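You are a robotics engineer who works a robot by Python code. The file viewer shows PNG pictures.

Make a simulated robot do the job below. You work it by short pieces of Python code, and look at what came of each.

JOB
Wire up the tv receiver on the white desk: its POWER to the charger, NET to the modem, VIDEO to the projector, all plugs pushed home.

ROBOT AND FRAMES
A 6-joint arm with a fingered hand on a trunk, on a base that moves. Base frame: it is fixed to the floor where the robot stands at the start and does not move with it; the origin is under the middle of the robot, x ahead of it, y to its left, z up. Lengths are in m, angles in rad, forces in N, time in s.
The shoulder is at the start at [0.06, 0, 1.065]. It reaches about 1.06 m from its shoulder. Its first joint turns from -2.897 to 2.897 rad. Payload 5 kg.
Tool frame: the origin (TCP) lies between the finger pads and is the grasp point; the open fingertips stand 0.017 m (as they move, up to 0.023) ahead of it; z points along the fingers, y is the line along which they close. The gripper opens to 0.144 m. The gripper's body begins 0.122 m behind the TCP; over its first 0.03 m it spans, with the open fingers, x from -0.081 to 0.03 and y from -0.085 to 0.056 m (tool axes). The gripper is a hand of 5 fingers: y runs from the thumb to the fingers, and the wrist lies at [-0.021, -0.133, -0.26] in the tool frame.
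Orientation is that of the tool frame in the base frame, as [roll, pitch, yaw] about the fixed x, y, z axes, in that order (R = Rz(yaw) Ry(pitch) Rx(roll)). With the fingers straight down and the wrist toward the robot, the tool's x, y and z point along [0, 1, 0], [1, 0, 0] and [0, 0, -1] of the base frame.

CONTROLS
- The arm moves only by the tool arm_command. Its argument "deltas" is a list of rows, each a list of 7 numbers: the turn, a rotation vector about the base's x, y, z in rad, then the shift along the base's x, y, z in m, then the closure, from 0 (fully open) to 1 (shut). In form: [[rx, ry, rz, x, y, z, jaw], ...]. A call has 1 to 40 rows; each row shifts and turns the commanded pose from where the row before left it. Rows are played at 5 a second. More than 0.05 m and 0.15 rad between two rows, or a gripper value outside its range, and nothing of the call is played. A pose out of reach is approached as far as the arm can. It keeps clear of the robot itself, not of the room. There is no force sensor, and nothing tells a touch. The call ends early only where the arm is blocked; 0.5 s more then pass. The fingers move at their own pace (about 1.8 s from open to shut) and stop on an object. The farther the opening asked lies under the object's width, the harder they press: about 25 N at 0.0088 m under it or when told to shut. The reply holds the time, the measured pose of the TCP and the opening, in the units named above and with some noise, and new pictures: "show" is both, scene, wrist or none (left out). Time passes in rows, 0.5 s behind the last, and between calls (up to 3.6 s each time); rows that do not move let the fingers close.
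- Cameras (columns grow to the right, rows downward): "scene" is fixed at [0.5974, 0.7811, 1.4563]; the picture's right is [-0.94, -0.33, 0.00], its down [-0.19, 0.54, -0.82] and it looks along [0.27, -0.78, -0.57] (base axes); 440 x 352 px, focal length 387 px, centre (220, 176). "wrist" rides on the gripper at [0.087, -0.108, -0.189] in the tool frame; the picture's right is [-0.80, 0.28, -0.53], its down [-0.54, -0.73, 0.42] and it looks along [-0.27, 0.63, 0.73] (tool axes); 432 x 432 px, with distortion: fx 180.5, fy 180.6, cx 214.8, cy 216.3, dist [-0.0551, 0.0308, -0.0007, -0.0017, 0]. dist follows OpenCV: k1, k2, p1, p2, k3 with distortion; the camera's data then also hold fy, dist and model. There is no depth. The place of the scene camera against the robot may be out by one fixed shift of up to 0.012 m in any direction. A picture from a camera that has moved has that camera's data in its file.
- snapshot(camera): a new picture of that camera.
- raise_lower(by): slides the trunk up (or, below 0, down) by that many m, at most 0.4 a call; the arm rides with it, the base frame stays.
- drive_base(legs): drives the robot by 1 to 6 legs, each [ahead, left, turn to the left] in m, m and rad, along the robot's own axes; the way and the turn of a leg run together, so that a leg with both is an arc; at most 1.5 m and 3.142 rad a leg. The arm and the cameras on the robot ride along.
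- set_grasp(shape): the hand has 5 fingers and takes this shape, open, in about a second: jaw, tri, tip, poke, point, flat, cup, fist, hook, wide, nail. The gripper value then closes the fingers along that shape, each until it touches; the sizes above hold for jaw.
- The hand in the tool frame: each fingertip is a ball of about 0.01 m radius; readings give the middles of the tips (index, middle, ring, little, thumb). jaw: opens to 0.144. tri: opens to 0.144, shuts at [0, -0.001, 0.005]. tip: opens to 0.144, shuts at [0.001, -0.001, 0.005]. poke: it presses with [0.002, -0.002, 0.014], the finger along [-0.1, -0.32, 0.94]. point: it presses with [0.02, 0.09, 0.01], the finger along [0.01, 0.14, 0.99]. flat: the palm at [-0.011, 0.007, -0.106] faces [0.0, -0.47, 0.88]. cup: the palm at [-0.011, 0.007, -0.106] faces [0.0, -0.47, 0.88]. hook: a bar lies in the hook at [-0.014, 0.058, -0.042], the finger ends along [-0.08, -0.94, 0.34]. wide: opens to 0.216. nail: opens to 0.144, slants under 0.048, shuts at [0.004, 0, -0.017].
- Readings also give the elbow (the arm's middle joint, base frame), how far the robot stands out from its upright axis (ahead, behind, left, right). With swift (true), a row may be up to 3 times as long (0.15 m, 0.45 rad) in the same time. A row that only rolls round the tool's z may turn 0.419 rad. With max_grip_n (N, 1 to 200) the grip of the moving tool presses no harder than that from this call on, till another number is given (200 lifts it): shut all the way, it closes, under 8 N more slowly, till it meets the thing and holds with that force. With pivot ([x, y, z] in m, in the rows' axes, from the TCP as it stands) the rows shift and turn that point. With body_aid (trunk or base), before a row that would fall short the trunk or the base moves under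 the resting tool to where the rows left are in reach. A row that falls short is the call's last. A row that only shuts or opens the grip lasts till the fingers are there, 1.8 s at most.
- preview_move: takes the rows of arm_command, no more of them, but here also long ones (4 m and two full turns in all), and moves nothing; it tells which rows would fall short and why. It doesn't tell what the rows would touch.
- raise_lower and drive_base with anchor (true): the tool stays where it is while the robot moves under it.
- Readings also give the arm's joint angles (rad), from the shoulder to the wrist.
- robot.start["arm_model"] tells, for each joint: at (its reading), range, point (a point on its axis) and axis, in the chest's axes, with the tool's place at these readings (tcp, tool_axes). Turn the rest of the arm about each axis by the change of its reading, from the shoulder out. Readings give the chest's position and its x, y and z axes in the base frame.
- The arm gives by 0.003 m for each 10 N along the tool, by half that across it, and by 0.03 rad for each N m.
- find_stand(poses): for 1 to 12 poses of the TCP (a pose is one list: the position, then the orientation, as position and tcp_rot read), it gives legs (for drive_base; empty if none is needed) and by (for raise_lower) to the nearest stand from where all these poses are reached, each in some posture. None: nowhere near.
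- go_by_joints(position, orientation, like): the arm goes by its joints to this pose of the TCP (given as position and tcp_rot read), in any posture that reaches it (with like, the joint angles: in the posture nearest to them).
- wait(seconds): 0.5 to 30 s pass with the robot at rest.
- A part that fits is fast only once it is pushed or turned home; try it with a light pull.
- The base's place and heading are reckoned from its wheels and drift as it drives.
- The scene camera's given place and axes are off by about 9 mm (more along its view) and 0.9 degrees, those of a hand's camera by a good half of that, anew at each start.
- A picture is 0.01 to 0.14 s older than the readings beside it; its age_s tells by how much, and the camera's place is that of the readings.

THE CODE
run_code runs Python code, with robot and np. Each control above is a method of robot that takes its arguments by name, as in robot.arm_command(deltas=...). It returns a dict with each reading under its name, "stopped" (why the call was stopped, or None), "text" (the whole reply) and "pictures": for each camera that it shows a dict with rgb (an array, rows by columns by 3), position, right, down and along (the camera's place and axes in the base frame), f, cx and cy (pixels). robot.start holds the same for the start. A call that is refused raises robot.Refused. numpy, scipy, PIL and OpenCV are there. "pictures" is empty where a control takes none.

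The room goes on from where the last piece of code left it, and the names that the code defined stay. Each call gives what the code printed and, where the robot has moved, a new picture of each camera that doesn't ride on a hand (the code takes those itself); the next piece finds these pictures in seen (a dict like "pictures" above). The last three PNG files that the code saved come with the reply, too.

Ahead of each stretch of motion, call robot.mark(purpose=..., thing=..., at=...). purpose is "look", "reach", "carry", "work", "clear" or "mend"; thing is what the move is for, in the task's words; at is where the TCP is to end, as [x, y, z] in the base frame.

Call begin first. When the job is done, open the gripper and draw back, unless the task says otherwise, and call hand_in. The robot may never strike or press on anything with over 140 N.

Request:
begin()

```text
The code runs in /workdir/runs/start0.
clock: 0.0
position: [0.4814, -0.4303, 1.0347]
tcp_rot: [-3.14, -0.001, 1.572]
opening: 0.1437
shape: jaw
fingertips: [[0.0083, 0.081, 0.0045], [-0.0167, 0.082, 0.006], [-0.0397, 0.0831, -0.0007], [-0.061, 0.0799, -0.0259], [0.0003, -0.083, 0.003]]
joint angles: [1.004, 0.276, 0.0, 1.635, 0.36, 1.127, -1.627]
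elbow: [0.1351, -0.1122, 1.3935]
trunk travel left (down, up): [-0.474, 0.116]
robot x, y, heading: [-0.0002, -0.0008, -0.001]
stands out: [0.588, 0.319, 0.319, 0.519]
chest position: [0.0012, -0.0018, 1.0655]
chest axes: [[1.0, 0.0, -0.0005], [0.0, 1.0, 0.0008], [0.0005, -0.0008, 1.0]]
at 0 s; pictures: scene
```

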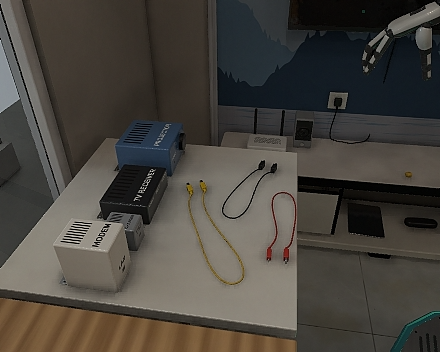

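```python
import json
from PIL import Image
def show(d):
    for k,v in d.items():
        if k=='pictures':
            for c,p in v.items():
                print(c,{a:(b if a!='rgb' else b.shape) for a,b in p.items()})
        else: print(k,v)
show(robot.start)
s=robot.snapshot(camera='scene'); w=robot.snapshot(camera='wrist')
show(w)
def save(p,name,sc=3,box=None):
    im=Image.fromarray(p['rgb'])
    if box: im=im.crop(box)
    im=im.resize((int(im.width*sc),int(im.height*sc)),Image.BICUBIC); im.save(name)
save(s['pictures']['scene'],'s.png',3)
save(w['pictures']['wrist'],'w.png',2)
```

```text
stopped None
text clock: 0.0
position: [0.4814, -0.4303, 1.0347]
tcp_rot: [-3.14, -0.001, 1.572]
opening: 0.1437
shape: jaw
fingertips: [[0.0083, 0.081, 0.0045], [-0.0167, 0.082, 0.006], [-0.0397, 0.0831, -0.0007], [-0.061, 0.0799, -0.0259], [0.0003, -0.083, 0.003]]
joint angles: [1.004, 0.276, 0.0, 1.635, 0.36, 1.127, -1.627]
elbow: [0.1351, -0.1122, 1.3935]
trunk travel left (down, up): [-0.474, 0.116]
robot x, y, heading: [-0.0002, -0.0008, -0.001]
stands out: [0.588, 0.319, 0.319, 0.519]
chest position: [0.0012, -0.0018, 1.0655]
chest axes: [[1.0, 0.0, -0.0005], [0.0, 1.0, 0.0008], [0.0005, -0.0008, 1.0]]
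clock 0.0
position [0.4814, -0.4303, 1.0347]
tcp_rot [-3.14, -0.001, 1.572]
opening 0.1437
shape jaw
fingertips [[0.0083, 0.081, 0.0045], [-0.0167, 0.082, 0.006], [-0.0397, 0.0831, -0.0007], [-0.061, 0.0799, -0.0259], [0.0003, -0.083, 0.003]]
joint angles [1.004, 0.276, 0.0, 1.635, 0.36, 1.127, -1.627]
elbow [0.1351, -0.1122, 1.3935]
trunk travel left (down, up) [-0.474, 0.116]
robot x, y, heading [-0.0002, -0.0008, -0.001]
stands out [0.588, 0.319, 0.319, 0.519]
chest position [0.0012, -0.0018, 1.0655]
chest axes [[1.0, 0.0, -0.0005], [0.0, 1.0, 0.0008], [0.0005, -0.0008, 1.0]]
scene {'position': array([0.5974, 0.7811, 1.4563]), 'right': array([-0.944, -0.33 ,  0.   ]), 'down': array([-0.1873,  0.5358, -0.8233]), 'along': array([ 0.2717, -0.7772, -0.5676]), 'f': 386.6, 'cx': 220.0, 'cy': 176.0, 'age_s': 0.048, 'rgb': (352, 440, 3)}
wrist {'position': array([ 0.3723, -0.3428,  1.2229]), 'right': array([ 0.2836, -0.7966,  0.5339]), 'down': array([-0.7253, -0.5424, -0.424 ]), 'along': array([ 0.6273, -0.267 , -0.7315]), 'f': 180.5, 'cx': 214.8, 'cy': 216.3, 'fy': 180.6, 'dist': array([-0.0551,  0.0308, -0.0007, -0.0017,  0.    ]), 'model': 'radial', 'age_s': 0.043, 'rgb': (432, 432, 3)}
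arm_model {'at': [1.00391, 0.27541, 0.0, 1.63572, 0.36024, 1.12818, -1.62665], 'range': [[-2.86234, 2.86234], [-1.46608, 2.05949], [0.0, 0.0], [0.03491, 2.56563], [-2.86234, 2.86234], [-2.86234, 2.86234], [-3.00197, 3.00197]], 'point': [[0.0595, 0.0007, -0.1714], [0.0594, 0.0009, 0.0003], [0.0749, -0.0234, 0.1024], [0.1311, -0.1118, 0.3302], [0.2046, -0.2272, 0.3234], [0.3459, -0.4491, 0.2305], [0.388, -0.4492, 0.1746]], 'axis': [[0.0005, -0.0008, -1.0], [0.8436, 0.537, 0.0], [0.0, 0.0, 0.0], [0.8436, 0.537, 0.0], [0.5064, -0.7954, -0.3329], [0.9914, -0.0484, 0.1214], [0.6022, -0.0008, -0.7984]], 'slides': [False, False, False, False, False, False, False], 'tcp': [0.4793, -0.428, -0.0297], 'tool_axes': [[0.0002, 1.0, -0.0008], [1.0, -0.0002, 0.0005], [0.0005, -0.0008, -1.0]]}
stopped None
text taken
taken 
wrist {'position': array([ 0.3723, -0.3428,  1.2229]), 'right': array([ 0.2836, -0.7966,  0.5339]), 'down': array([-0.7253, -0.5424, -0.424 ]), 'along': array([ 0.6273, -0.267 , -0.7315]), 'f': 180.5, 'cx': 214.8, 'cy': 216.3, 'fy': 180.6, 'dist': array([-0.0551,  0.0308, -0.0007, -0.0017,  0.    ]), 'model': 'radial', 'age_s': 0.043, 'rgb': (432, 432, 3)}
at 0 s; pictures: s.png, w.png
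```

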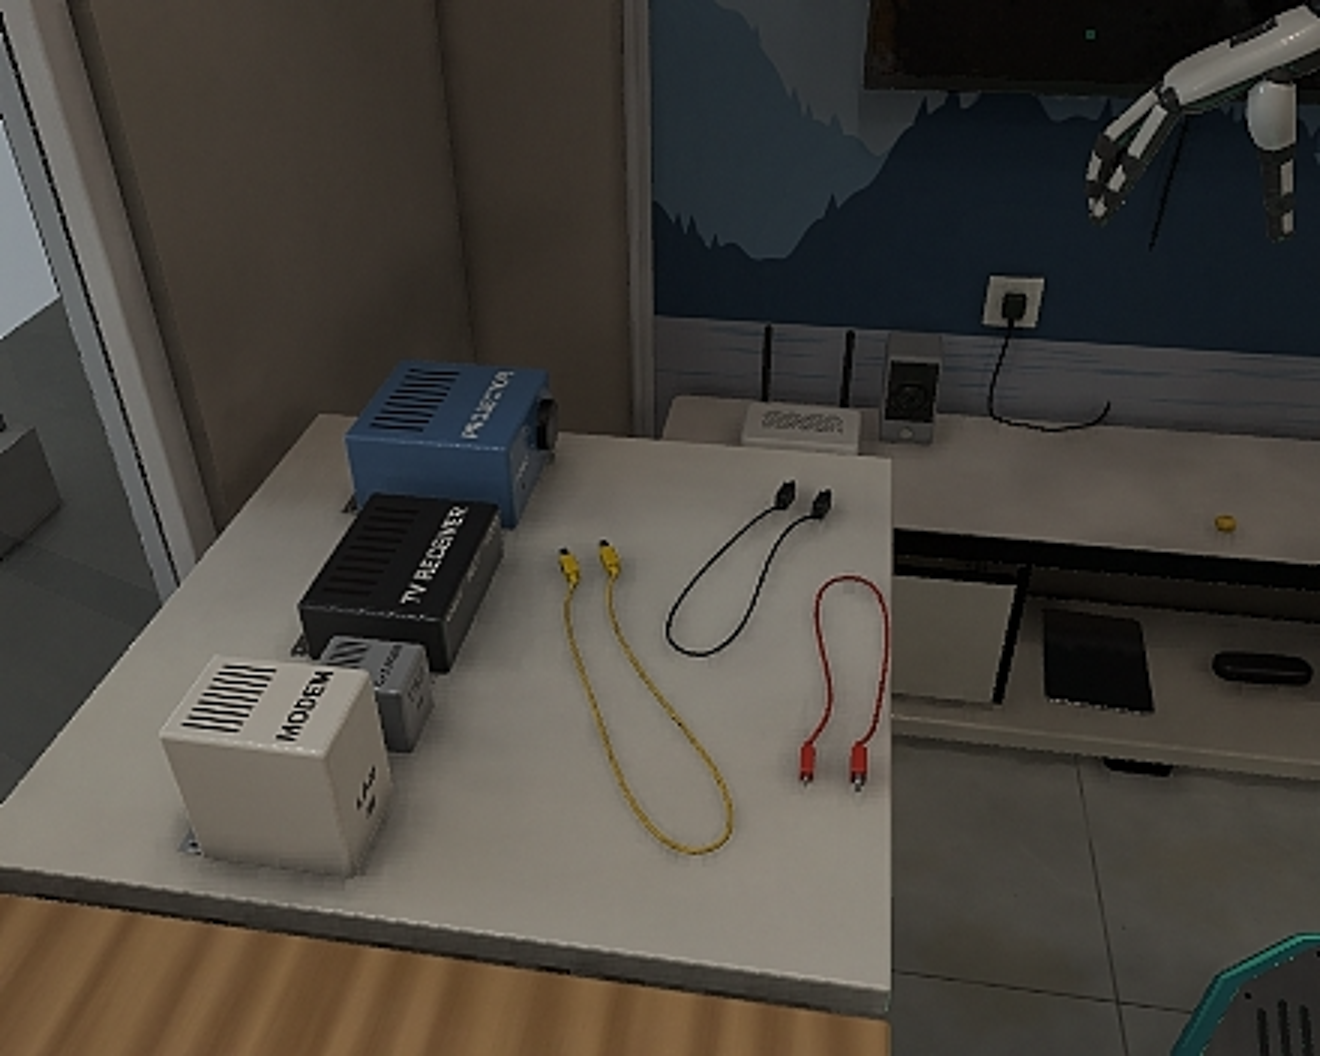

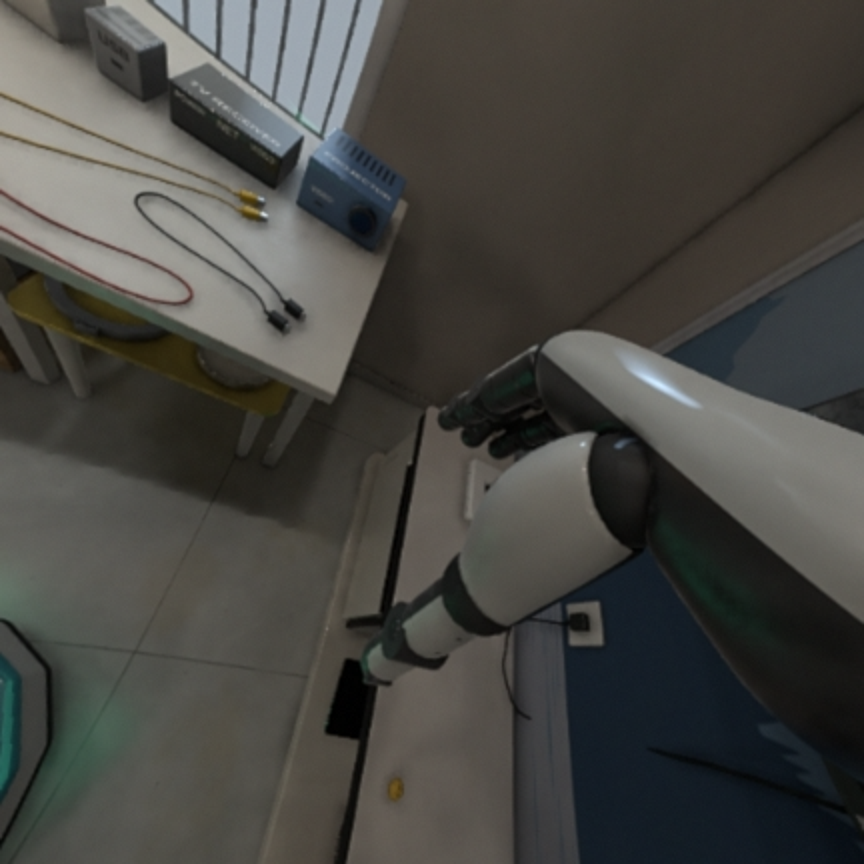

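```python
import cv2
from scipy.spatial.transform import Rotation as Rot
def snap(cam,n=6):
    ps=[robot.snapshot(camera=cam)['pictures'][cam] for _ in range(n)]
    p=dict(ps[-1]); p['rgb']=np.mean([q['rgb'].astype(np.float32) for q in ps],0)
    for k in ['position','right','down','along']:
        p[k]=np.mean([np.array(q[k]) for q in ps],0)
    return p
def Rc(p):
    R=np.array([p['right'],p['down'],p['along']],float).T
    u,s,vt=np.linalg.svd(R); return u@vt
def Kd(p):
    K=np.array([[p['f'],0,p['cx']],[0,p.get('fy',p['f']),p['cy']],[0,0,1.]])
    return K,np.array(p.get('dist',np.zeros(5)),float)
def ray(p,uv):
    K,d=Kd(p)
    x=cv2.undistortPointsIter(np.array([[uv]],float),K,d,None,None,(cv2.TERM_CRITERIA_COUNT|cv2.TERM_CRITERIA_EPS,50,1e-9))[0,0]
    v=Rc(p)@np.array([x[0],x[1],1.]); return np.array(p['position'],float),v/np.linalg.norm(v)
def proj(p,X):
    K,d=Kd(p); X=np.atleast_2d(np.array(X,float))
    Xc=(X-np.array(p['position']))@Rc(p)
    return cv2.projectPoints(Xc,np.zeros(3),np.zeros(3),K,d)[0][:,0]
def onz(p,uv,z):
    o,v=ray(p,uv); return o+v*(z-o[2])/v[2]
def onx(p,uv,x):
    o,v=ray(p,uv); return o+v*(x-o[0])/v[0]
def tri(*obs):
    A=np.zeros((3,3));b=np.zeros(3);rs=[]
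    for p,uv in obs:
        o,v=ray(p,uv);M=np.eye(3)-np.outer(v,v);A+=M;b+=M@o;rs.append((o,M))
    X=np.linalg.solve(A,b); return X,[round(float(np.linalg.norm(M@(X-o))),4) for o,M in rs]
from PIL import ImageDraw
def crop(p,box,sc,name,gam=0.7,gain=1.0,pts=None,grid=True,step=10):
    a=np.clip(np.array(p['rgb'],np.float32)*gain/255,0,1)**gam*255
    x0,y0,x1,y1=box
    M=np.array([[sc,0,(-x0+0.5)*sc-0.5],[0,sc,(-y0+0.5)*sc-0.5]],float)
    im=cv2.warpAffine(a,M,(int((x1-x0)*sc),int((y1-y0)*sc)),flags=cv2.INTER_CUBIC)
    im=Image.fromarray(np.clip(im,0,255).astype(np.uint8)); d=ImageDraw.Draw(im)
    if grid:
        for x in range((x0//step+1)*step,x1,step):
            X=(x-x0+0.5)*sc; d.line([X,0,X,6],fill=(255,255,0)); d.text((X+2,6),str(x),fill=(255,255,0))
        for y in range((y0//step+1)*step,y1,step):
            Y=(y-y0+0.5)*sc; d.line([0,Y,6,Y],fill=(255,255,0)); d.text((8,Y-4),str(y),fill=(255,255,0))
    if pts is not None:
        for u,v in np.array(pts).reshape(-1,2):
            X=(u-x0+0.5)*sc;Y=(v-y0+0.5)*sc; d.ellipse([X-2,Y-2,X+2,Y+2],outline=(0,255,0))
    im.save(name)
S0=snap('scene',16); W0=snap('wrist',16)
crop(S0,(40,110,190,300),6,'a.png')
crop(S0,(170,145,310,295),7,'b.png')
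crop(W0,(0,0,210,210),5,'c.png')
```

```text
at 0 s; pictures: a.png, b.png, c.png
```

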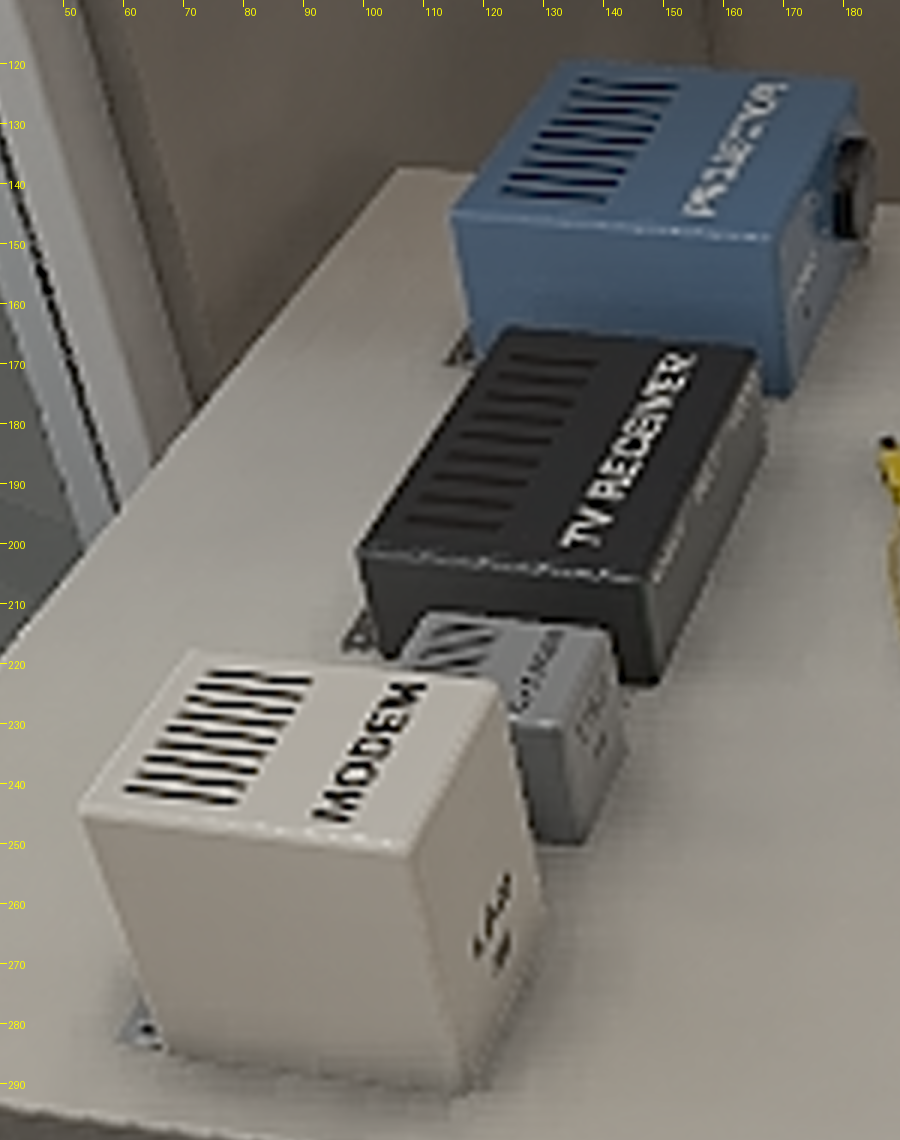

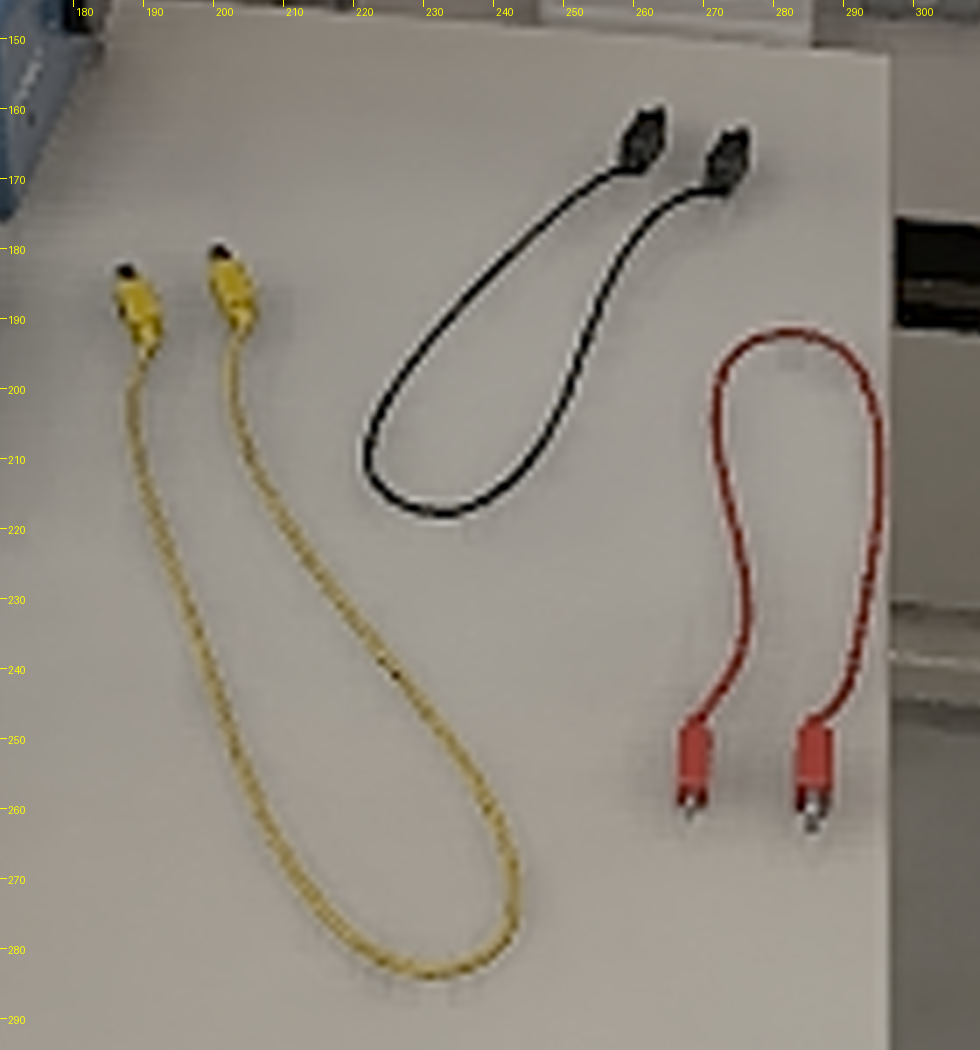

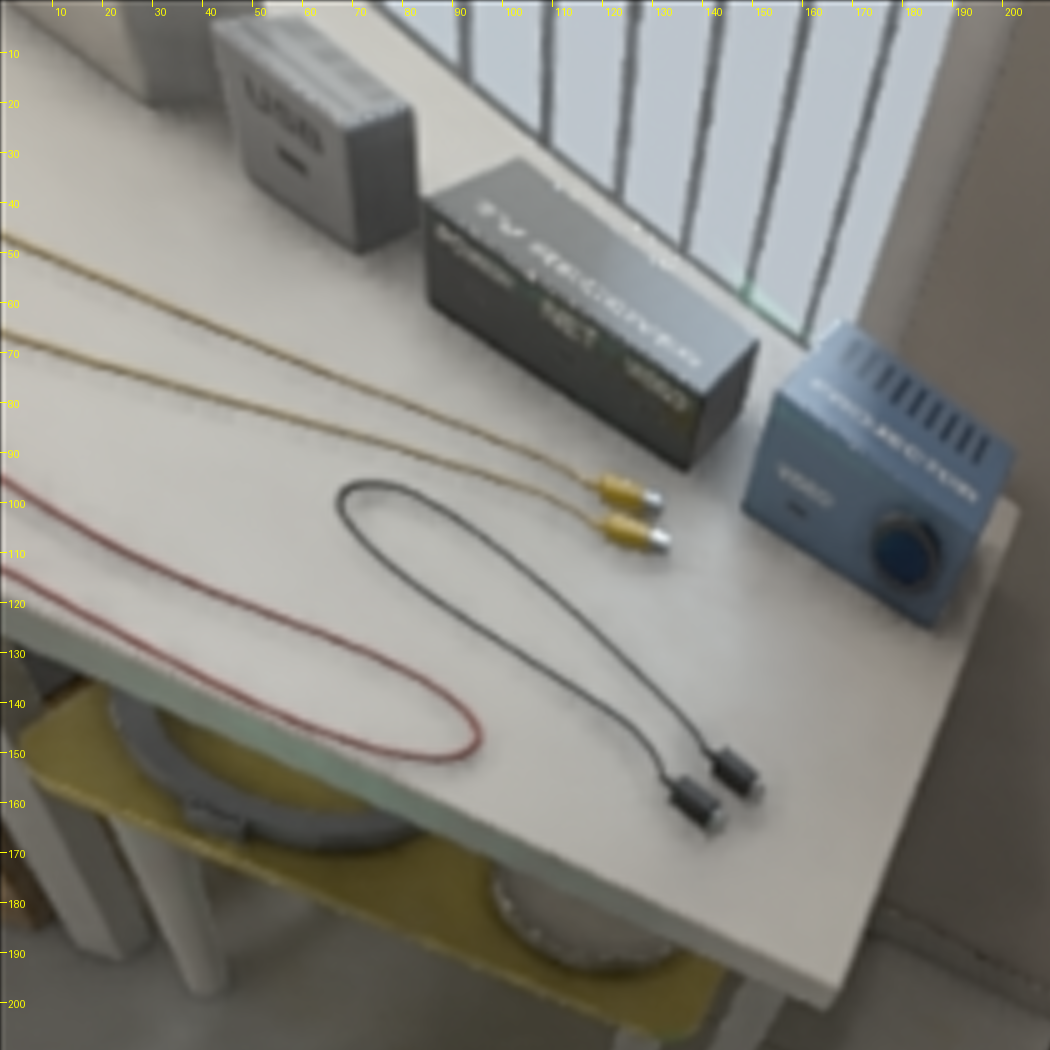

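```python
pairs={'deskNR':((296.5,152.3),(165.5,197.5)),'deskFR':((105.5,137.3),(203,101.5)),
'blk1':((261.5,164.5),(146,153.5)),'blk2':((273.5,167.5),(138,159.3)),
'yel1':((189,187.5),(123.5,97.7)),'yel2':((202.5,185),(125,105.5)),
'rTFL':((147.5,206),(84.5,40)),'rTFR':((166,167.5),(139.5,77.5)),'rTBL':((98.5,201.5),(103,31)),'rTBR':((123.5,163.5),(151,67.5)),
'rBFL':((149,223.5),(85,60)),
'pTFL':((168.5,149),(154.5,78)),'pTBL':((114.5,144.5),(167.5,63.5)),'pBFL':((170,175.5),(148,101.5)),'psock':((174,161.5),(158.7,101)),
'csock':((139.3,233.5),(57.7,31.7)),'cTFR':((140.5,214),(68.5,25)),'cTFL':((132,230),(42,5)),'cBFL':((136.5,250),(49,35))}
for k,(a,b) in pairs.items():
    X,r=tri((S0,a),(W0,b)); print(k,X.round(4),r)
```

```text
deskNR [ 0.7131 -0.3413  0.7855] [0.0105, 0.0105]
deskFR [ 1.3731 -0.2206  0.7795] [0.0134, 0.0134]
blk1 [ 0.804  -0.2183  0.7944] [0.0084, 0.0084]
blk2 [ 0.7649 -0.2146  0.7946] [0.008, 0.008]
yel1 [ 0.9713 -0.0354  0.7885] [0.0109, 0.0109]
yel2 [ 0.9399 -0.0606  0.7888] [0.0098, 0.0098]
rTFL [1.0138 0.1285 0.8361] [0.0088, 0.0088]
rTFR [ 1.0429 -0.0374  0.8426] [0.0086, 0.0086]
rTBL [1.1388 0.1555 0.8357] [0.0106, 0.0106]
rTBR [ 1.1673 -0.015   0.8393] [0.0121, 0.0121]
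rBFL [1.015  0.1301 0.7788] [0.0089, 0.0089]
pTFL [ 1.0531 -0.0823  0.8742] [0.0108, 0.0108]
pTBL [ 1.2146 -0.0517  0.8734] [0.0123, 0.0123]
pBFL [ 1.0557 -0.0829  0.7808] [0.0103, 0.0103]
psock [ 1.0572 -0.1184  0.8101] [0.0097, 0.0097]
csock [1.0026 0.1964 0.8052] [0.0096, 0.0096]
cTFR [1.0103 0.1685 0.8421] [0.0095, 0.0095]
cTFL [1.0014 0.224  0.84  ] [0.0103, 0.0103]
cBFL [0.9998 0.2226 0.7765] [0.0089, 0.0089]
at 0 s; pictures: none, as the robot has not moved
```

```python
zt=0.78
for k,uv in {'deskNR':(296.5,152.3),'deskFR':(105.5,137.3),'deskNL':(296,330),'deskL0':(0,288),'red1':(268.6,252.5),'red1tip':(268,261),'red2':(286,252.5),'red2tip':(285.3,263),'modemBFL':(117,292),'modemBFR':(130,262),'modemBBL':(67,285)}.items():
    print(k,onz(S0,uv,zt+(0.008 if 'red' in k else 0)).round(3))
for k,uv in {'deskNR':(165.5,197.5),'deskFR':(203,101.5),'edge':(0,120),'leg1':(135,232),'leg2':(121,228),'leg3':(41,198),'leg4':(22,191)}.items():
    print(k,onz(W0,uv,0 if 'leg' in k else zt).round(3))
AM=robot.start['arm_model']
ax=np.array(AM['axis'],float);pt=np.array(AM['point'],float);q0=np.array(AM['at']);rng=np.array(AM['range'])
T0=np.eye(4);T0[:3,:3]=np.array(AM['tool_axes']).T;T0[:3,3]=AM['tcp']
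def fk(q,allp=False):
    T=np.eye(4);P=[]
    for i in range(7):
        P.append(T[:3,:3]@pt[i]+T[:3,3])
        if i==2: continue
        a=ax[i]/np.linalg.norm(ax[i]);R=Rot.from_rotvec(a*(q[i]-q0[i])).as_matrix()
        M=np.eye(4);M[:3,:3]=R;M[:3,3]=pt[i]-R@pt[i];T=T@M
    return (T@T0,np.array(P)) if allp else T@T0
print(fk(q0))
crop(S0,(330,0,440,110),8,'a.png')
crop(W0,(0,0,432,432),2.4,'b.png',step=20)
crop(S0,(255,238,300,272),20,'c.png')
```

```text
deskNR [ 0.723 -0.364  0.78 ]
deskFR [ 1.392 -0.241  0.78 ]
deskNL [0.606 0.306 0.78 ]
deskL0 [1.23  0.417 0.78 ]
red1 [0.703 0.129 0.788]
red1tip [0.699 0.156 0.788]
red2 [0.665 0.116 0.788]
red2tip [0.66  0.149 0.788]
modemBFL [0.985 0.342 0.78 ]
modemBFR [1.003 0.258 0.78 ]
modemBBL [1.098 0.362 0.78 ]
deskNR [ 0.705 -0.339  0.78 ]
deskFR [ 1.341 -0.221  0.78 ]
edge [0.635 0.033 0.78 ]
leg1 [ 0.903 -0.294  0.   ]
leg2 [ 0.879 -0.207  0.   ]
leg3 [0.8   0.233 0.   ]
leg4 [0.785 0.317 0.   ]
[[ 2.000e-04  1.000e+00  5.000e-04  4.793e-01]
 [ 1.000e+00 -2.000e-04 -8.000e-04 -4.280e-01]
 [-8.000e-04  5.000e-04 -1.000e+00 -2.970e-02]
 [ 0.000e+00  0.000e+00  0.000e+00  1.000e+00]]
at 0 s; pictures: a.png, b.png, c.png
```

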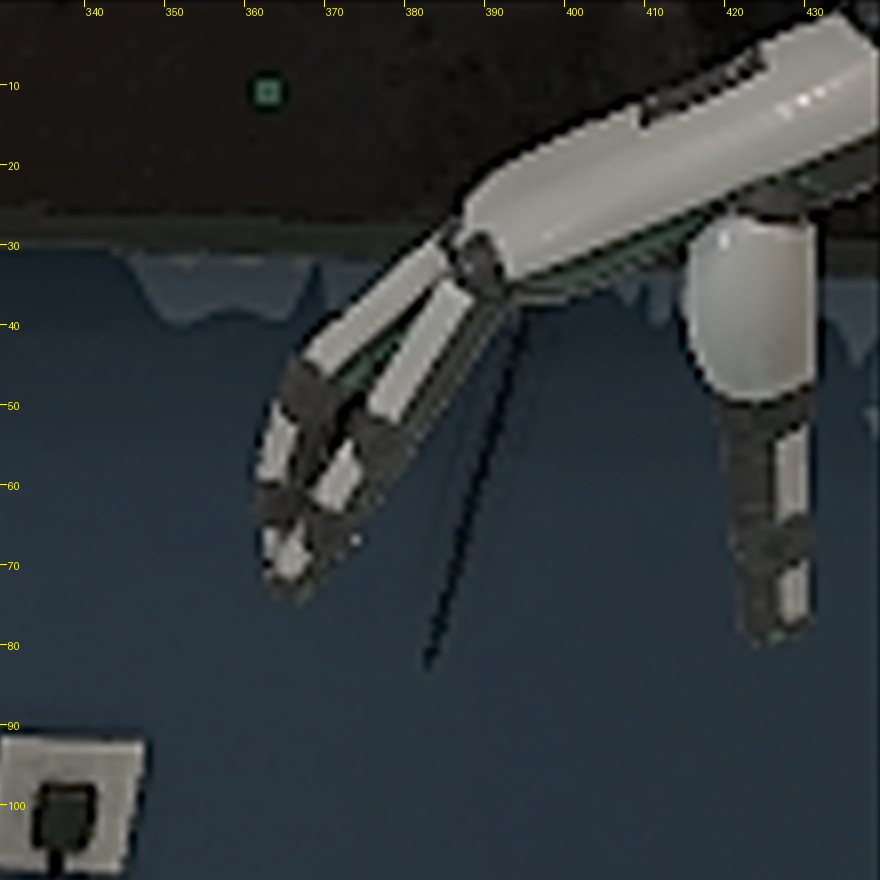

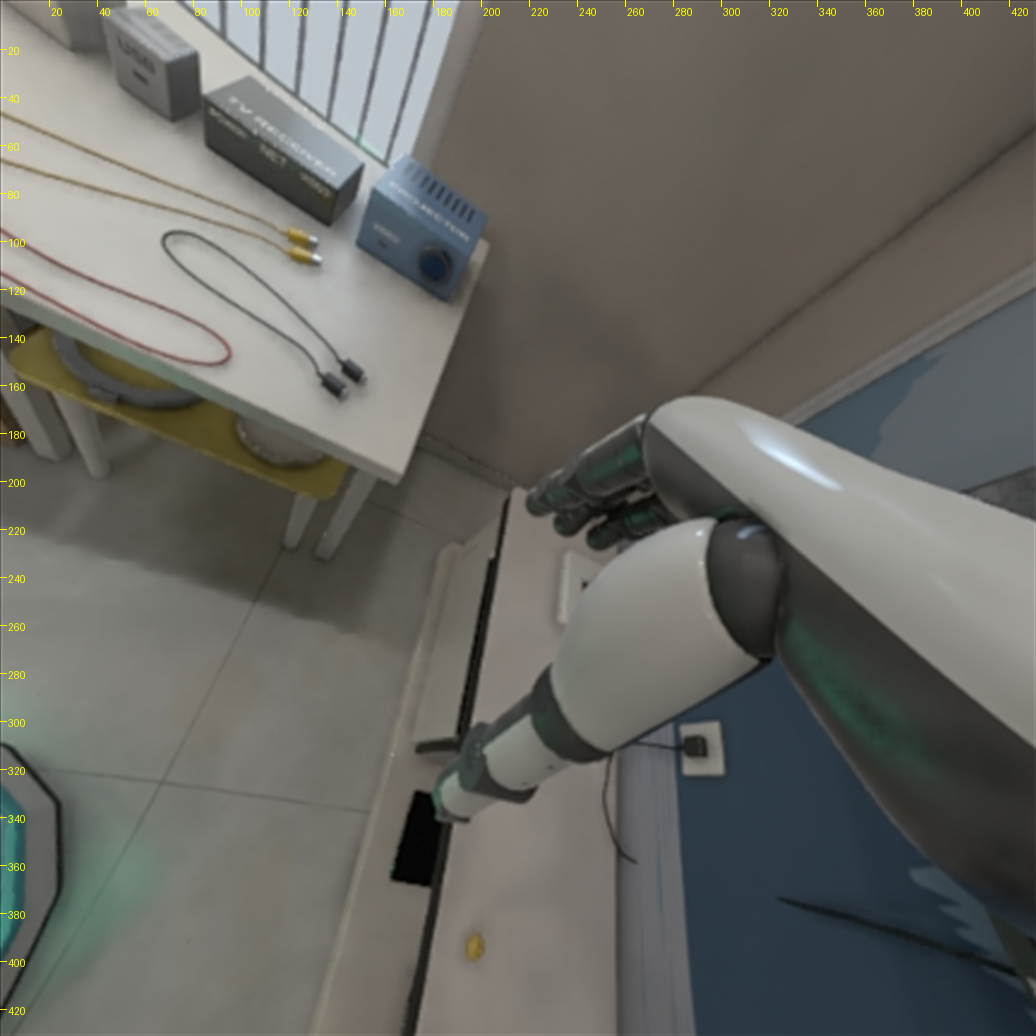

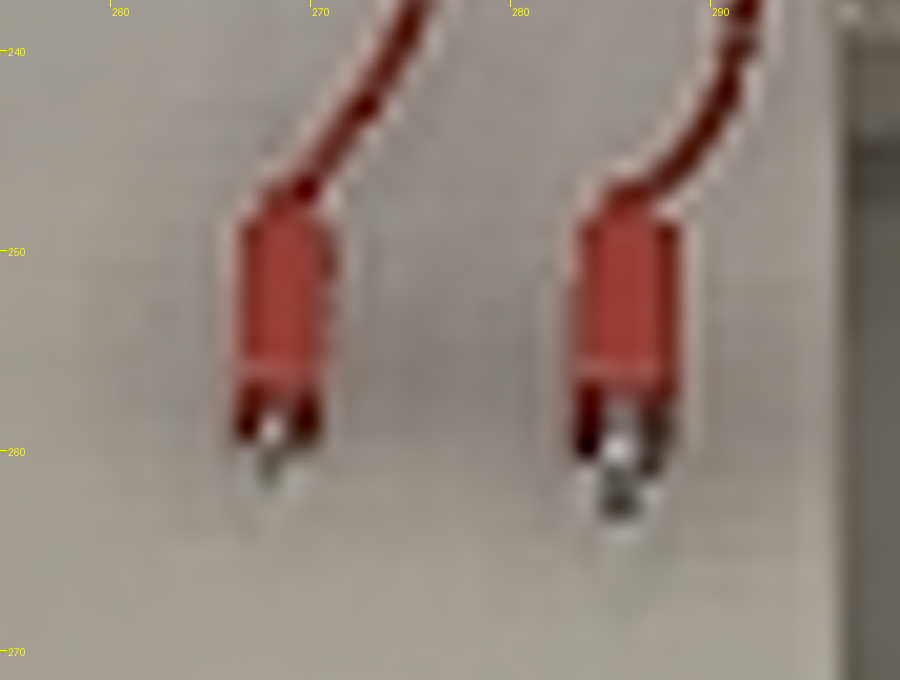

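```python
from scipy.optimize import least_squares
def Rtool(yaw,tilt=0.,roll=0.):
    # plug points along heading yaw; tilt>0 leans the hand back (fingers point forward-down)
    f=np.array([np.cos(yaw),np.sin(yaw),0]);up=np.array([0,0,1.]);l=np.cross(up,f)
    x=f*np.cos(tilt)+up*np.sin(tilt);z=f*np.sin(tilt)-up*np.cos(tilt)
    R=np.array([x,np.cross(z,x),z]).T
    return Rot.from_rotvec(f*roll).as_matrix()@R
idx=[0,1,3,4,5,6]
def ik(P,R,base,qi):
    Rb=Rot.from_euler('z',base[2]).as_matrix();c=np.array([base[0],base[1],base[3]])
    Pl=Rb.T@(np.array(P)-c);Rl=Rb.T@R
    def f(x):
        q=np.zeros(7);q[idx]=x;T=fk(q)
        return np.r_[T[:3,3]-Pl,0.3*Rot.from_matrix(T[:3,:3]@Rl.T).as_rotvec()]
    r=least_squares(f,np.clip(np.array(qi)[idx],rng[idx,0]+1e-3,rng[idx,1]-1e-3),bounds=(rng[idx,0],rng[idx,1]),max_nfev=40)
    q=np.zeros(7);q[idx]=r.x;return q,np.linalg.norm(r.fun)
for k,(a,b) in {'y1':((190.5,193),(187.5,183)),'y2':((204,190.5),(200.8,180.3)),'b1':((260,168.5),(263.3,160.5)),'b2':((272,171.5),(275.3,163.5))}.items():
    A=onz(S0,a,.79);B=onz(S0,b,.79);print(k,A.round(3),B.round(3),np.degrees(np.arctan2(*(B-A)[1::-1])))
for k,(a,b) in {'y1':((119,96.5),(132,99.5)),'y2':((120,104.3),(133.5,107.7)),'b1':((142,151),(152,157.5)),'b2':((133.5,156.5),(143.5,163.5))}.items():
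    A=onz(W0,a,.79);B=onz(W0,b,.79);print(k,A.round(3),B.round(3),np.degrees(np.arctan2(*(B-A)[1::-1])))
D=np.radians
def seq(tilt):
    return [('red1',(0.695,0.135,0.79),98),('pow',(0.995,0.105,0.81),10),('red2',(0.657,0.122,0.79),98),('chg',(0.98,0.19,0.81),10),
     ('y1',(0.97,-0.035,0.79),-105),('net',(1.005,0.045,0.81),10),('y2',(0.94,-0.06,0.79),-105),('modem',(0.965,0.30,0.81),10),
     ('b1',(0.804,-0.218,0.79),-85),('vid',(1.015,-0.015,0.81),10),('b2',(0.765,-0.215,0.79),-85),('proj',(1.035,-0.122,0.81),10)]
def test(base,tilt,pr=True):
    q=q0.copy();Pp=np.array([0.48+base[0],-0.43+base[1],0.95]);yp=90;out=[]
    for n,P,y in seq(tilt):
        for s in np.linspace(0,1,5)[1:]:
            q,e=ik(Pp+(np.array(P)-Pp)*s,Rtool(D(yp+(y-yp)*s),D(tilt)),base,q)
        Pp=np.array(P);yp=y;out.append(e)
        if pr: print(n,q.round(2),round(e,4))
    return out
for base in [(0.26,0.0,0.18,1.0655),(0.24,0.15,0.18,1.0655)]:
    for t in (0,25):
        print(base,t);test(base,t)
```

```text
y1 [ 0.968 -0.023  0.79 ] [ 0.995 -0.065  0.79 ] -57.021196957556086
y2 [ 0.936 -0.047  0.79 ] [ 0.963 -0.091  0.79 ] -58.22402241361764
b1 [ 0.812 -0.211  0.79 ] [ 0.814 -0.26   0.79 ] -88.0974073680588
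b2 [ 0.773 -0.207  0.79 ] [ 0.773 -0.256  0.79 ] -89.55668706512613
y1 [ 0.942 -0.029  0.79 ] [ 0.973 -0.057  0.79 ] -41.85339291561821
y2 [ 0.912 -0.052  0.79 ] [ 0.941 -0.083  0.79 ] -46.34384807478323
b1 [ 0.796 -0.203  0.79 ] [ 0.798 -0.237  0.79 ] -86.80029846608676
b2 [ 0.758 -0.198  0.79 ] [ 0.757 -0.232  0.79 ] -90.7393045178368
(0.26, 0.0, 0.18, 1.0655) 0
red1 [-0.15  0.13  0.    2.57  0.74 -0.2  -0.48] 0.0266
pow [-0.16  0.9   0.    1.24  2.86 -1.44 -0.68] 0.0024
red2 [-0.15  0.11  0.    2.57  1.26 -0.14 -1.04] 0.0564
chg [-0.29  0.9   0.    1.25  2.86 -1.46 -0.55] 0.0217
y1 [ 0.09  0.75  0.    1.73  2.86 -0.91  0.84] 0.2528
net [-0.07  0.88  0.    1.27  2.82 -1.37 -0.76] 0.0
y2 [ 0.13  0.72  0.    1.79  2.86 -0.91  0.8 ] 0.243
modem [-0.44  0.95  0.    1.19  2.86 -1.49 -0.42] 0.0515
b1 [ 0.43  0.64  0.    1.88  2.86 -1.16  0.28] 0.1409
vid [ 0.03  0.87  0.    1.28  2.77 -1.3  -0.84] 0.0
b2 [ 0.45  0.59  0.    1.97  2.86 -1.14  0.27] 0.1307
proj [ 0.19  0.91  0.    1.22  2.72 -1.21 -1.01] 0.0
(0.26, 0.0, 0.18, 1.0655) 25
red1 [ 0.28  0.27  0.    2.57  1.82  0.66 -2.18] 0.0216
pow [-0.19  0.7   0.    1.7   2.3  -0.96 -0.15] 0.0
red2 [ 0.37  0.28  0.    2.57 -1.17 -0.7   1.4 ] 0.0477
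chg [-0.33  0.75  0.    1.61  2.43 -1.09 -0.1 ] 0.0
y1 [ 0.03  0.89  0.    1.52  2.86 -1.27  1.09] 0.2173
net [-0.08  0.68  0.    1.73  2.21 -0.88 -0.2 ] 0.0
y2 [ 0.07  0.85  0.    1.6   2.86 -1.27  1.07] 0.2046
modem [-0.5   0.86  0.    1.4   2.61 -1.28 -0.05] 0.0
b1 [ 0.31  0.73  0.    1.76  2.86 -1.4   0.68] 0.0688
vid [ 0.03  0.67  0.    1.74  2.13 -0.79 -0.26] 0.0
b2 [ 0.32  0.68  0.    1.86  2.86 -1.37  0.68] 0.0592
proj [ 0.22  0.7   0.    1.69  2.04 -0.66 -0.41] 0.0
(0.24, 0.15, 0.18, 1.0655) 0
red1 [ 0.43  0.15  0.    2.57  2.03  0.32 -2.53] 0.0156
pow [ 0.07  0.86  0.    1.3   2.74 -1.26 -0.88] 0.0
red2 [ 0.52  0.13  0.    2.57 -1.32 -0.35  1.06] 0.0397
chg [-0.06  0.86  0.    1.3  -1.1   1.35  1.62] 0.0
y1 [ 0.43  1.46  0.    0.21 -1.14  2.69  2.  ] 0.0485
net [ 0.16  0.88  0.    1.27 -1.1   1.21  1.5 ] 0.0
y2 [ 0.47  1.47  0.    0.21 -1.25  2.79  1.87] 0.0321
modem [-0.22  0.92  0.    1.19 -1.1   1.51  1.64] 0.0
b1 [ 0.68  1.12  0.    0.88 -1.06  2.09  1.9 ] 0.0
vid [ 0.25  0.91  0.    1.21 -1.09  1.17  1.43] 0.0
b2 [ 0.7   0.99  0.    1.12 -0.98  1.93  2.  ] 0.0
proj [ 0.4   1.03  0.    0.99 -1.04  1.15  1.24] 0.0
(0.24, 0.15, 0.18, 1.0655) 25
red1 [ 0.73  0.33  0.    2.45  1.33  0.81 -2.16] 0.0
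pow [ 0.08  0.67  0.    1.76  2.08 -0.75 -0.28] 0.0
red2 [ 0.83  0.29  0.    2.52 -1.43 -0.85  1.36] 0.0
chg [-0.07  0.67  0.    1.76  2.19 -0.87 -0.19] 0.0
y1 [ 0.24  0.98  0.    1.33  2.86 -1.41  0.91] 0.191
net [ 0.19  0.68  0.    1.73  2.03 -0.67 -0.36] 0.0
y2 [ 0.28  0.95  0.    1.39  2.86 -1.41  0.89] 0.1779
modem [-0.27  0.72  0.    1.67  2.36 -1.03 -0.12] 0.0
b1 [ 0.54  0.89  0.    1.44  2.86 -1.52  0.48] 0.044
vid [ 0.3   0.71  0.    1.68  2.   -0.6  -0.46] 0.0
b2 [ 0.56  0.83  0.    1.54  2.86 -1.49  0.48] 0.032
proj [ 0.47  0.8   0.    1.51  2.07 -0.5  -0.74] 0.0
at 0 s; pictures: none, as the robot has not moved
```

```python
def seq(tilt):
    return [('red1',(0.695,0.135,0.80),98),('pow',(0.995,0.105,0.82),10),('red2',(0.657,0.122,0.80),98),('chg',(0.98,0.19,0.82),10),
     ('y1',(0.965,-0.035,0.80),-50),('net',(1.005,0.045,0.82),10),('y2',(0.935,-0.06,0.80),-52),('modem',(0.965,0.30,0.82),10),
     ('b1',(0.804,-0.218,0.80),-88),('vid',(1.015,-0.015,0.82),10),('b2',(0.765,-0.215,0.80),-90),('proj',(1.035,-0.122,0.82),10)]
def test2(base,tilt):
    for n,P,y in seq(tilt):
        best=None
        for q4 in (-2.5,-1.5,-0.5,0.5,1.5):
            q,e=ik(P,Rtool(D(y),D(tilt)),base,[0,0.6,0,1.7,q4,1.0,-q4*0.8])
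            if q[5]>0 and (best is None or e<best[1]-1e-4): best=(q,e)
        print(' ',n,best and (best[0].round(2),round(best[1],4)))
for base in [(0.22,0.0,0.18,1.0655),(0.22,0.10,0.18,1.0655),(0.22,0.10,0.18,1.17)]:
    for t in (0,20):
        print(base,t);test2(base,t)
print(robot.find_stand(poses=[list(P)+list(Rot.from_matrix(Rtool(D(y),0)).as_euler('xyz')) for n,P,y in seq(0)])['text'])
```

```text
(0.22, 0.0, 0.18, 1.0655) 0
  red1 (array([-0.1 ,  0.13,  0.  ,  2.56, -2.77,  0.24,  2.77]), np.float64(0.0))
  pow (array([-0.14,  1.01,  0.  ,  1.  , -1.12,  1.55,  1.5 ]), np.float64(0.0))
  red2 (array([-0.1 ,  0.1 ,  0.  ,  2.57, -2.49,  0.15,  2.53]), np.float64(0.0281))
  chg (array([-0.26,  1.08,  0.  ,  0.88, -1.14,  1.7 ,  1.49]), np.float64(0.0))
  y1 (array([ 0.11,  1.47,  0.  ,  0.21, -1.46,  2.6 ,  1.39]), np.float64(0.0067))
  net (array([-0.05,  0.99,  0.  ,  1.05, -1.11,  1.47,  1.48]), np.float64(0.0))
  y2 (array([ 0.14,  1.23,  0.  ,  0.65, -1.18,  2.25,  1.72]), np.float64(0.0))
  modem (array([-0.39,  1.36,  0.  ,  0.36, -1.29,  2.08,  1.28]), np.float64(0.0))
  b1 (array([ 0.48,  0.97,  0.  ,  1.12, -0.88,  2.04,  2.17]), np.float64(0.0))
  vid (array([ 0.03,  0.98,  0.  ,  1.06, -1.11,  1.4 ,  1.44]), np.float64(0.0))
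  b2 (array([ 0.5 ,  0.87,  0.  ,  1.32, -0.81,  1.92,  2.26]), np.float64(0.0))
  proj (array([ 0.19,  1.03,  0.  ,  0.97, -1.09,  1.33,  1.33]), np.float64(0.0))
(0.22, 0.0, 0.18, 1.0655) 20
  red1 (array([ 0.19,  0.21,  0.  ,  2.55,  2.02,  0.52, -2.24]), np.float64(0.0))
  pow (array([-0.16,  0.79,  0.  ,  1.47, -1.22,  1.07,  2.17]), np.float64(0.0))
  red2 (array([ 0.25,  0.19,  0.  ,  2.57,  1.8 ,  0.53, -2.1 ]), np.float64(0.0247))
  chg (array([-0.29,  0.84,  0.  ,  1.38, -1.2 ,  1.2 ,  2.17]), np.float64(0.0))
  y1 (array([ 0.01,  1.16,  0.  ,  0.84, -1.21,  1.96,  2.21]), np.float64(0.0))
  net (array([-0.06,  0.77,  0.  ,  1.5 , -1.23,  0.99,  2.15]), np.float64(0.0))
  y2 (array([ 0.04,  1.05,  0.  ,  1.04, -1.15,  1.85,  2.31]), np.float64(0.0))
  modem (array([-0.44,  0.97,  0.  ,  1.14, -1.19,  1.41,  2.11]), np.float64(0.0))
  b1 (array([ 0.35,  0.94,  0.  ,  1.25, -1.02,  1.91,  2.57]), np.float64(0.0))
  vid (array([ 0.04,  0.77,  0.  ,  1.51, -1.24,  0.91,  2.12]), np.float64(0.0))
  b2 (array([ 0.37,  0.85,  0.  ,  1.42, -0.96,  1.82,  2.66]), np.float64(0.0))
  proj (array([ 0.21,  0.8 ,  0.  ,  1.44, -1.21,  0.8 ,  2.01]), np.float64(0.0))
(0.22, 0.1, 0.18, 1.0655) 0
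  red1 (array([ 0.24,  0.12,  0.  ,  2.57,  2.44,  0.23, -2.73]), np.float64(0.0066))
  pow (array([ 0.  ,  0.93,  0.  ,  1.16, -1.1 ,  1.38,  1.51]), np.float64(0.0))
  red2 (array([ 0.3 ,  0.09,  0.  ,  2.57,  1.91,  0.21, -2.25]), np.float64(0.0339))
  chg (array([-0.12,  0.95,  0.  ,  1.12, -1.11,  1.49,  1.55]), np.float64(0.0))
  y1 (array([ 0.24,  1.47,  0.  ,  0.21, -1.43,  2.48,  1.35]), np.float64(0.0061))
  net (array([ 0.09,  0.93,  0.  ,  1.14, -1.1 ,  1.33,  1.46]), np.float64(0.0))
  y2 (array([ 0.28,  1.25,  0.  ,  0.61, -1.21,  2.2 ,  1.63]), np.float64(0.0))
  modem (array([-0.28,  1.04,  0.  ,  0.95, -1.13,  1.68,  1.53]), np.float64(0.0))
  b1 (array([ 0.61,  1.11,  0.  ,  0.88, -1.03,  2.17,  1.95]), np.float64(0.0))
  vid (array([ 0.18,  0.96,  0.  ,  1.1 , -1.09,  1.28,  1.4 ]), np.float64(0.0))
  b2 (array([ 0.64,  0.98,  0.  ,  1.11, -0.94,  2.01,  2.08]), np.float64(0.0))
  proj (array([ 0.33,  1.06,  0.  ,  0.91, -1.06,  1.25,  1.23]), np.float64(0.0))
(0.22, 0.1, 0.18, 1.0655) 20
  red1 (array([ 0.51,  0.24,  0.  ,  2.5 ,  1.58,  0.64, -2.14]), np.float64(0.0))
  pow (array([ 0.  ,  0.73,  0.  ,  1.58, -1.26,  0.92,  2.18]), np.float64(0.0))
  red2 (array([ 0.6 ,  0.2 ,  0.  ,  2.57,  1.48,  0.69, -2.17]), np.float64(0.0066))
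  chg (array([-0.14,  0.75,  0.  ,  1.55, -1.24,  1.04,  2.21]), np.float64(0.0))
  y1 (array([ 0.15,  1.12,  0.  ,  0.92, -1.2 ,  1.82,  2.19]), np.float64(0.0))
  net (array([ 0.1 ,  0.74,  0.  ,  1.57, -1.26,  0.85,  2.14]), np.float64(0.0))
  y2 (array([ 0.18,  1.03,  0.  ,  1.09, -1.17,  1.74,  2.28]), np.float64(0.0))
  modem (array([-0.32,  0.82,  0.  ,  1.42, -1.21,  1.21,  2.2 ]), np.float64(0.0))
  b1 (array([ 0.5 ,  1.01,  0.  ,  1.12, -1.1 ,  1.92,  2.43]), np.float64(0.0))
  vid (array([ 0.2 ,  0.76,  0.  ,  1.53, -1.24,  0.78,  2.08]), np.float64(0.0))
  b2 (array([ 0.52,  0.92,  0.  ,  1.29, -1.05,  1.82,  2.52]), np.float64(0.0))
  proj (array([ 0.37,  0.83,  0.  ,  1.39, -1.16,  0.69,  1.9 ]), np.float64(0.0))
(0.22, 0.1, 0.18, 1.17) 0
  red1 (array([ 0.3 ,  0.47,  0.  ,  2.49,  2.52,  0.5 , -3.  ]), np.float64(0.0255))
  pow (array([ 0.  ,  1.1 ,  0.  ,  1.12, -1.1 ,  1.26,  1.65]), np.float64(0.0))
  red2 (array([ 0.36,  0.43,  0.  ,  2.57,  2.43,  0.53, -3.  ]), np.float64(0.0317))
  chg (array([-0.12,  1.12,  0.  ,  1.09, -1.1 ,  1.36,  1.69]), np.float64(0.0))
  y1 (array([ 0.24,  1.6 ,  0.  ,  0.21, -1.24,  2.24,  1.59]), np.float64(0.0116))
  net (array([ 0.09,  1.1 ,  0.  ,  1.11, -1.11,  1.2 ,  1.61]), np.float64(0.0))
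  y2 (array([ 0.28,  1.45,  0.  ,  0.49, -1.13,  2.08,  1.73]), np.float64(0.0))
  modem (array([-0.28,  1.21,  0.  ,  0.91, -1.1 ,  1.55,  1.67]), np.float64(0.0))
  b1 (array([ 0.61,  1.29,  0.  ,  0.81, -0.94,  2.  ,  2.08]), np.float64(0.0))
  vid (array([ 0.18,  1.13,  0.  ,  1.07, -1.1 ,  1.16,  1.54]), np.float64(0.0))
  b2 (array([ 0.64,  1.16,  0.  ,  1.06, -0.85,  1.84,  2.2 ]), np.float64(0.0))
  proj (array([ 0.33,  1.23,  0.  ,  0.87, -1.07,  1.13,  1.36]), np.float64(0.0))
(0.22, 0.1, 0.18, 1.17) 20
  red1 (array([ 0.51,  0.6 ,  0.  ,  2.43,  1.93,  0.76, -2.65]), np.float64(0.0))
  pow (array([ 0.  ,  0.93,  0.  ,  1.53, -1.38,  0.83,  2.4 ]), np.float64(0.0))
  red2 (array([ 0.6 ,  0.58,  0.  ,  2.51,  1.9 ,  0.81, -2.74]), np.float64(0.0))
  chg (array([-0.14,  0.94,  0.  ,  1.5 , -1.32,  0.94,  2.41]), np.float64(0.0))
  y1 (array([ 0.15,  1.31,  0.  ,  0.83, -1.16,  1.71,  2.3 ]), np.float64(0.0))
  net (array([ 0.1 ,  0.93,  0.  ,  1.52, -1.4 ,  0.77,  2.38]), np.float64(0.0))
  y2 (array([ 0.18,  1.22,  0.  ,  1.01, -1.13,  1.62,  2.4 ]), np.float64(0.0))
  modem (array([-0.32,  1.01,  0.  ,  1.37, -1.25,  1.1 ,  2.37]), np.float64(0.0))
  b1 (array([ 0.5 ,  1.2 ,  0.  ,  1.04, -1.04,  1.78,  2.55]), np.float64(0.0))
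  vid (array([ 0.2 ,  0.95,  0.  ,  1.49, -1.41,  0.7 ,  2.33]), np.float64(0.0))
  b2 (array([ 0.52,  1.11,  0.  ,  1.23, -0.99,  1.67,  2.65]), np.float64(0.0))
  proj (array([ 0.37,  1.02,  0.  ,  1.34, -1.33,  0.61,  2.15]), np.float64(0.0))
legs: [[0.525, 0.0, 0.0]]
by: -0.3
at 0 s; pictures: scene
```

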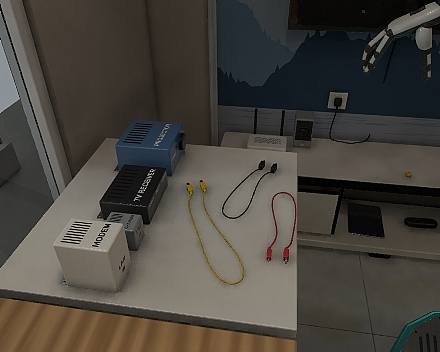

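```python
robot.mark(purpose='reach',thing='POWER lead plug',at=[0.695,0.135,0.80])
r=robot.set_grasp(shape='nail'); print(r['text'])
S1=snap('scene',8);W1=snap('wrist',8)
crop(S1,(330,0,440,110),8,'a.png')
crop(W1,(130,130,432,432),3.4,'b.png',step=20)
```

```text
clock: 0.9
position: [0.4815, -0.4303, 1.0352]
tcp_rot: [-3.14, -0.001, 1.57]
opening: 0.1401
shape: nail
fingertips: [[0.0009, 0.0756, 0.0063], [-0.0122, -0.0054, -0.0603], [-0.0372, -0.0098, -0.0759], [-0.052, -0.0125, -0.0793], [0.0003, -0.083, 0.003]]
joint angles: [1.004, 0.274, 0.0, 1.635, 0.36, 1.127, -1.625]
elbow: [0.1351, -0.1122, 1.3935]
trunk travel left (down, up): [-0.474, 0.116]
robot x, y, heading: [-0.0002, -0.0008, -0.001]
stands out: [0.57, 0.319, 0.319, 0.519]
chest position: [0.0011, -0.0018, 1.0655]
chest axes: [[1.0, 0.0, -0.0005], [0.0, 1.0, 0.0008], [0.0005, -0.0008, 1.0]]
at 1 s; pictures: scene, a.png, b.png
```

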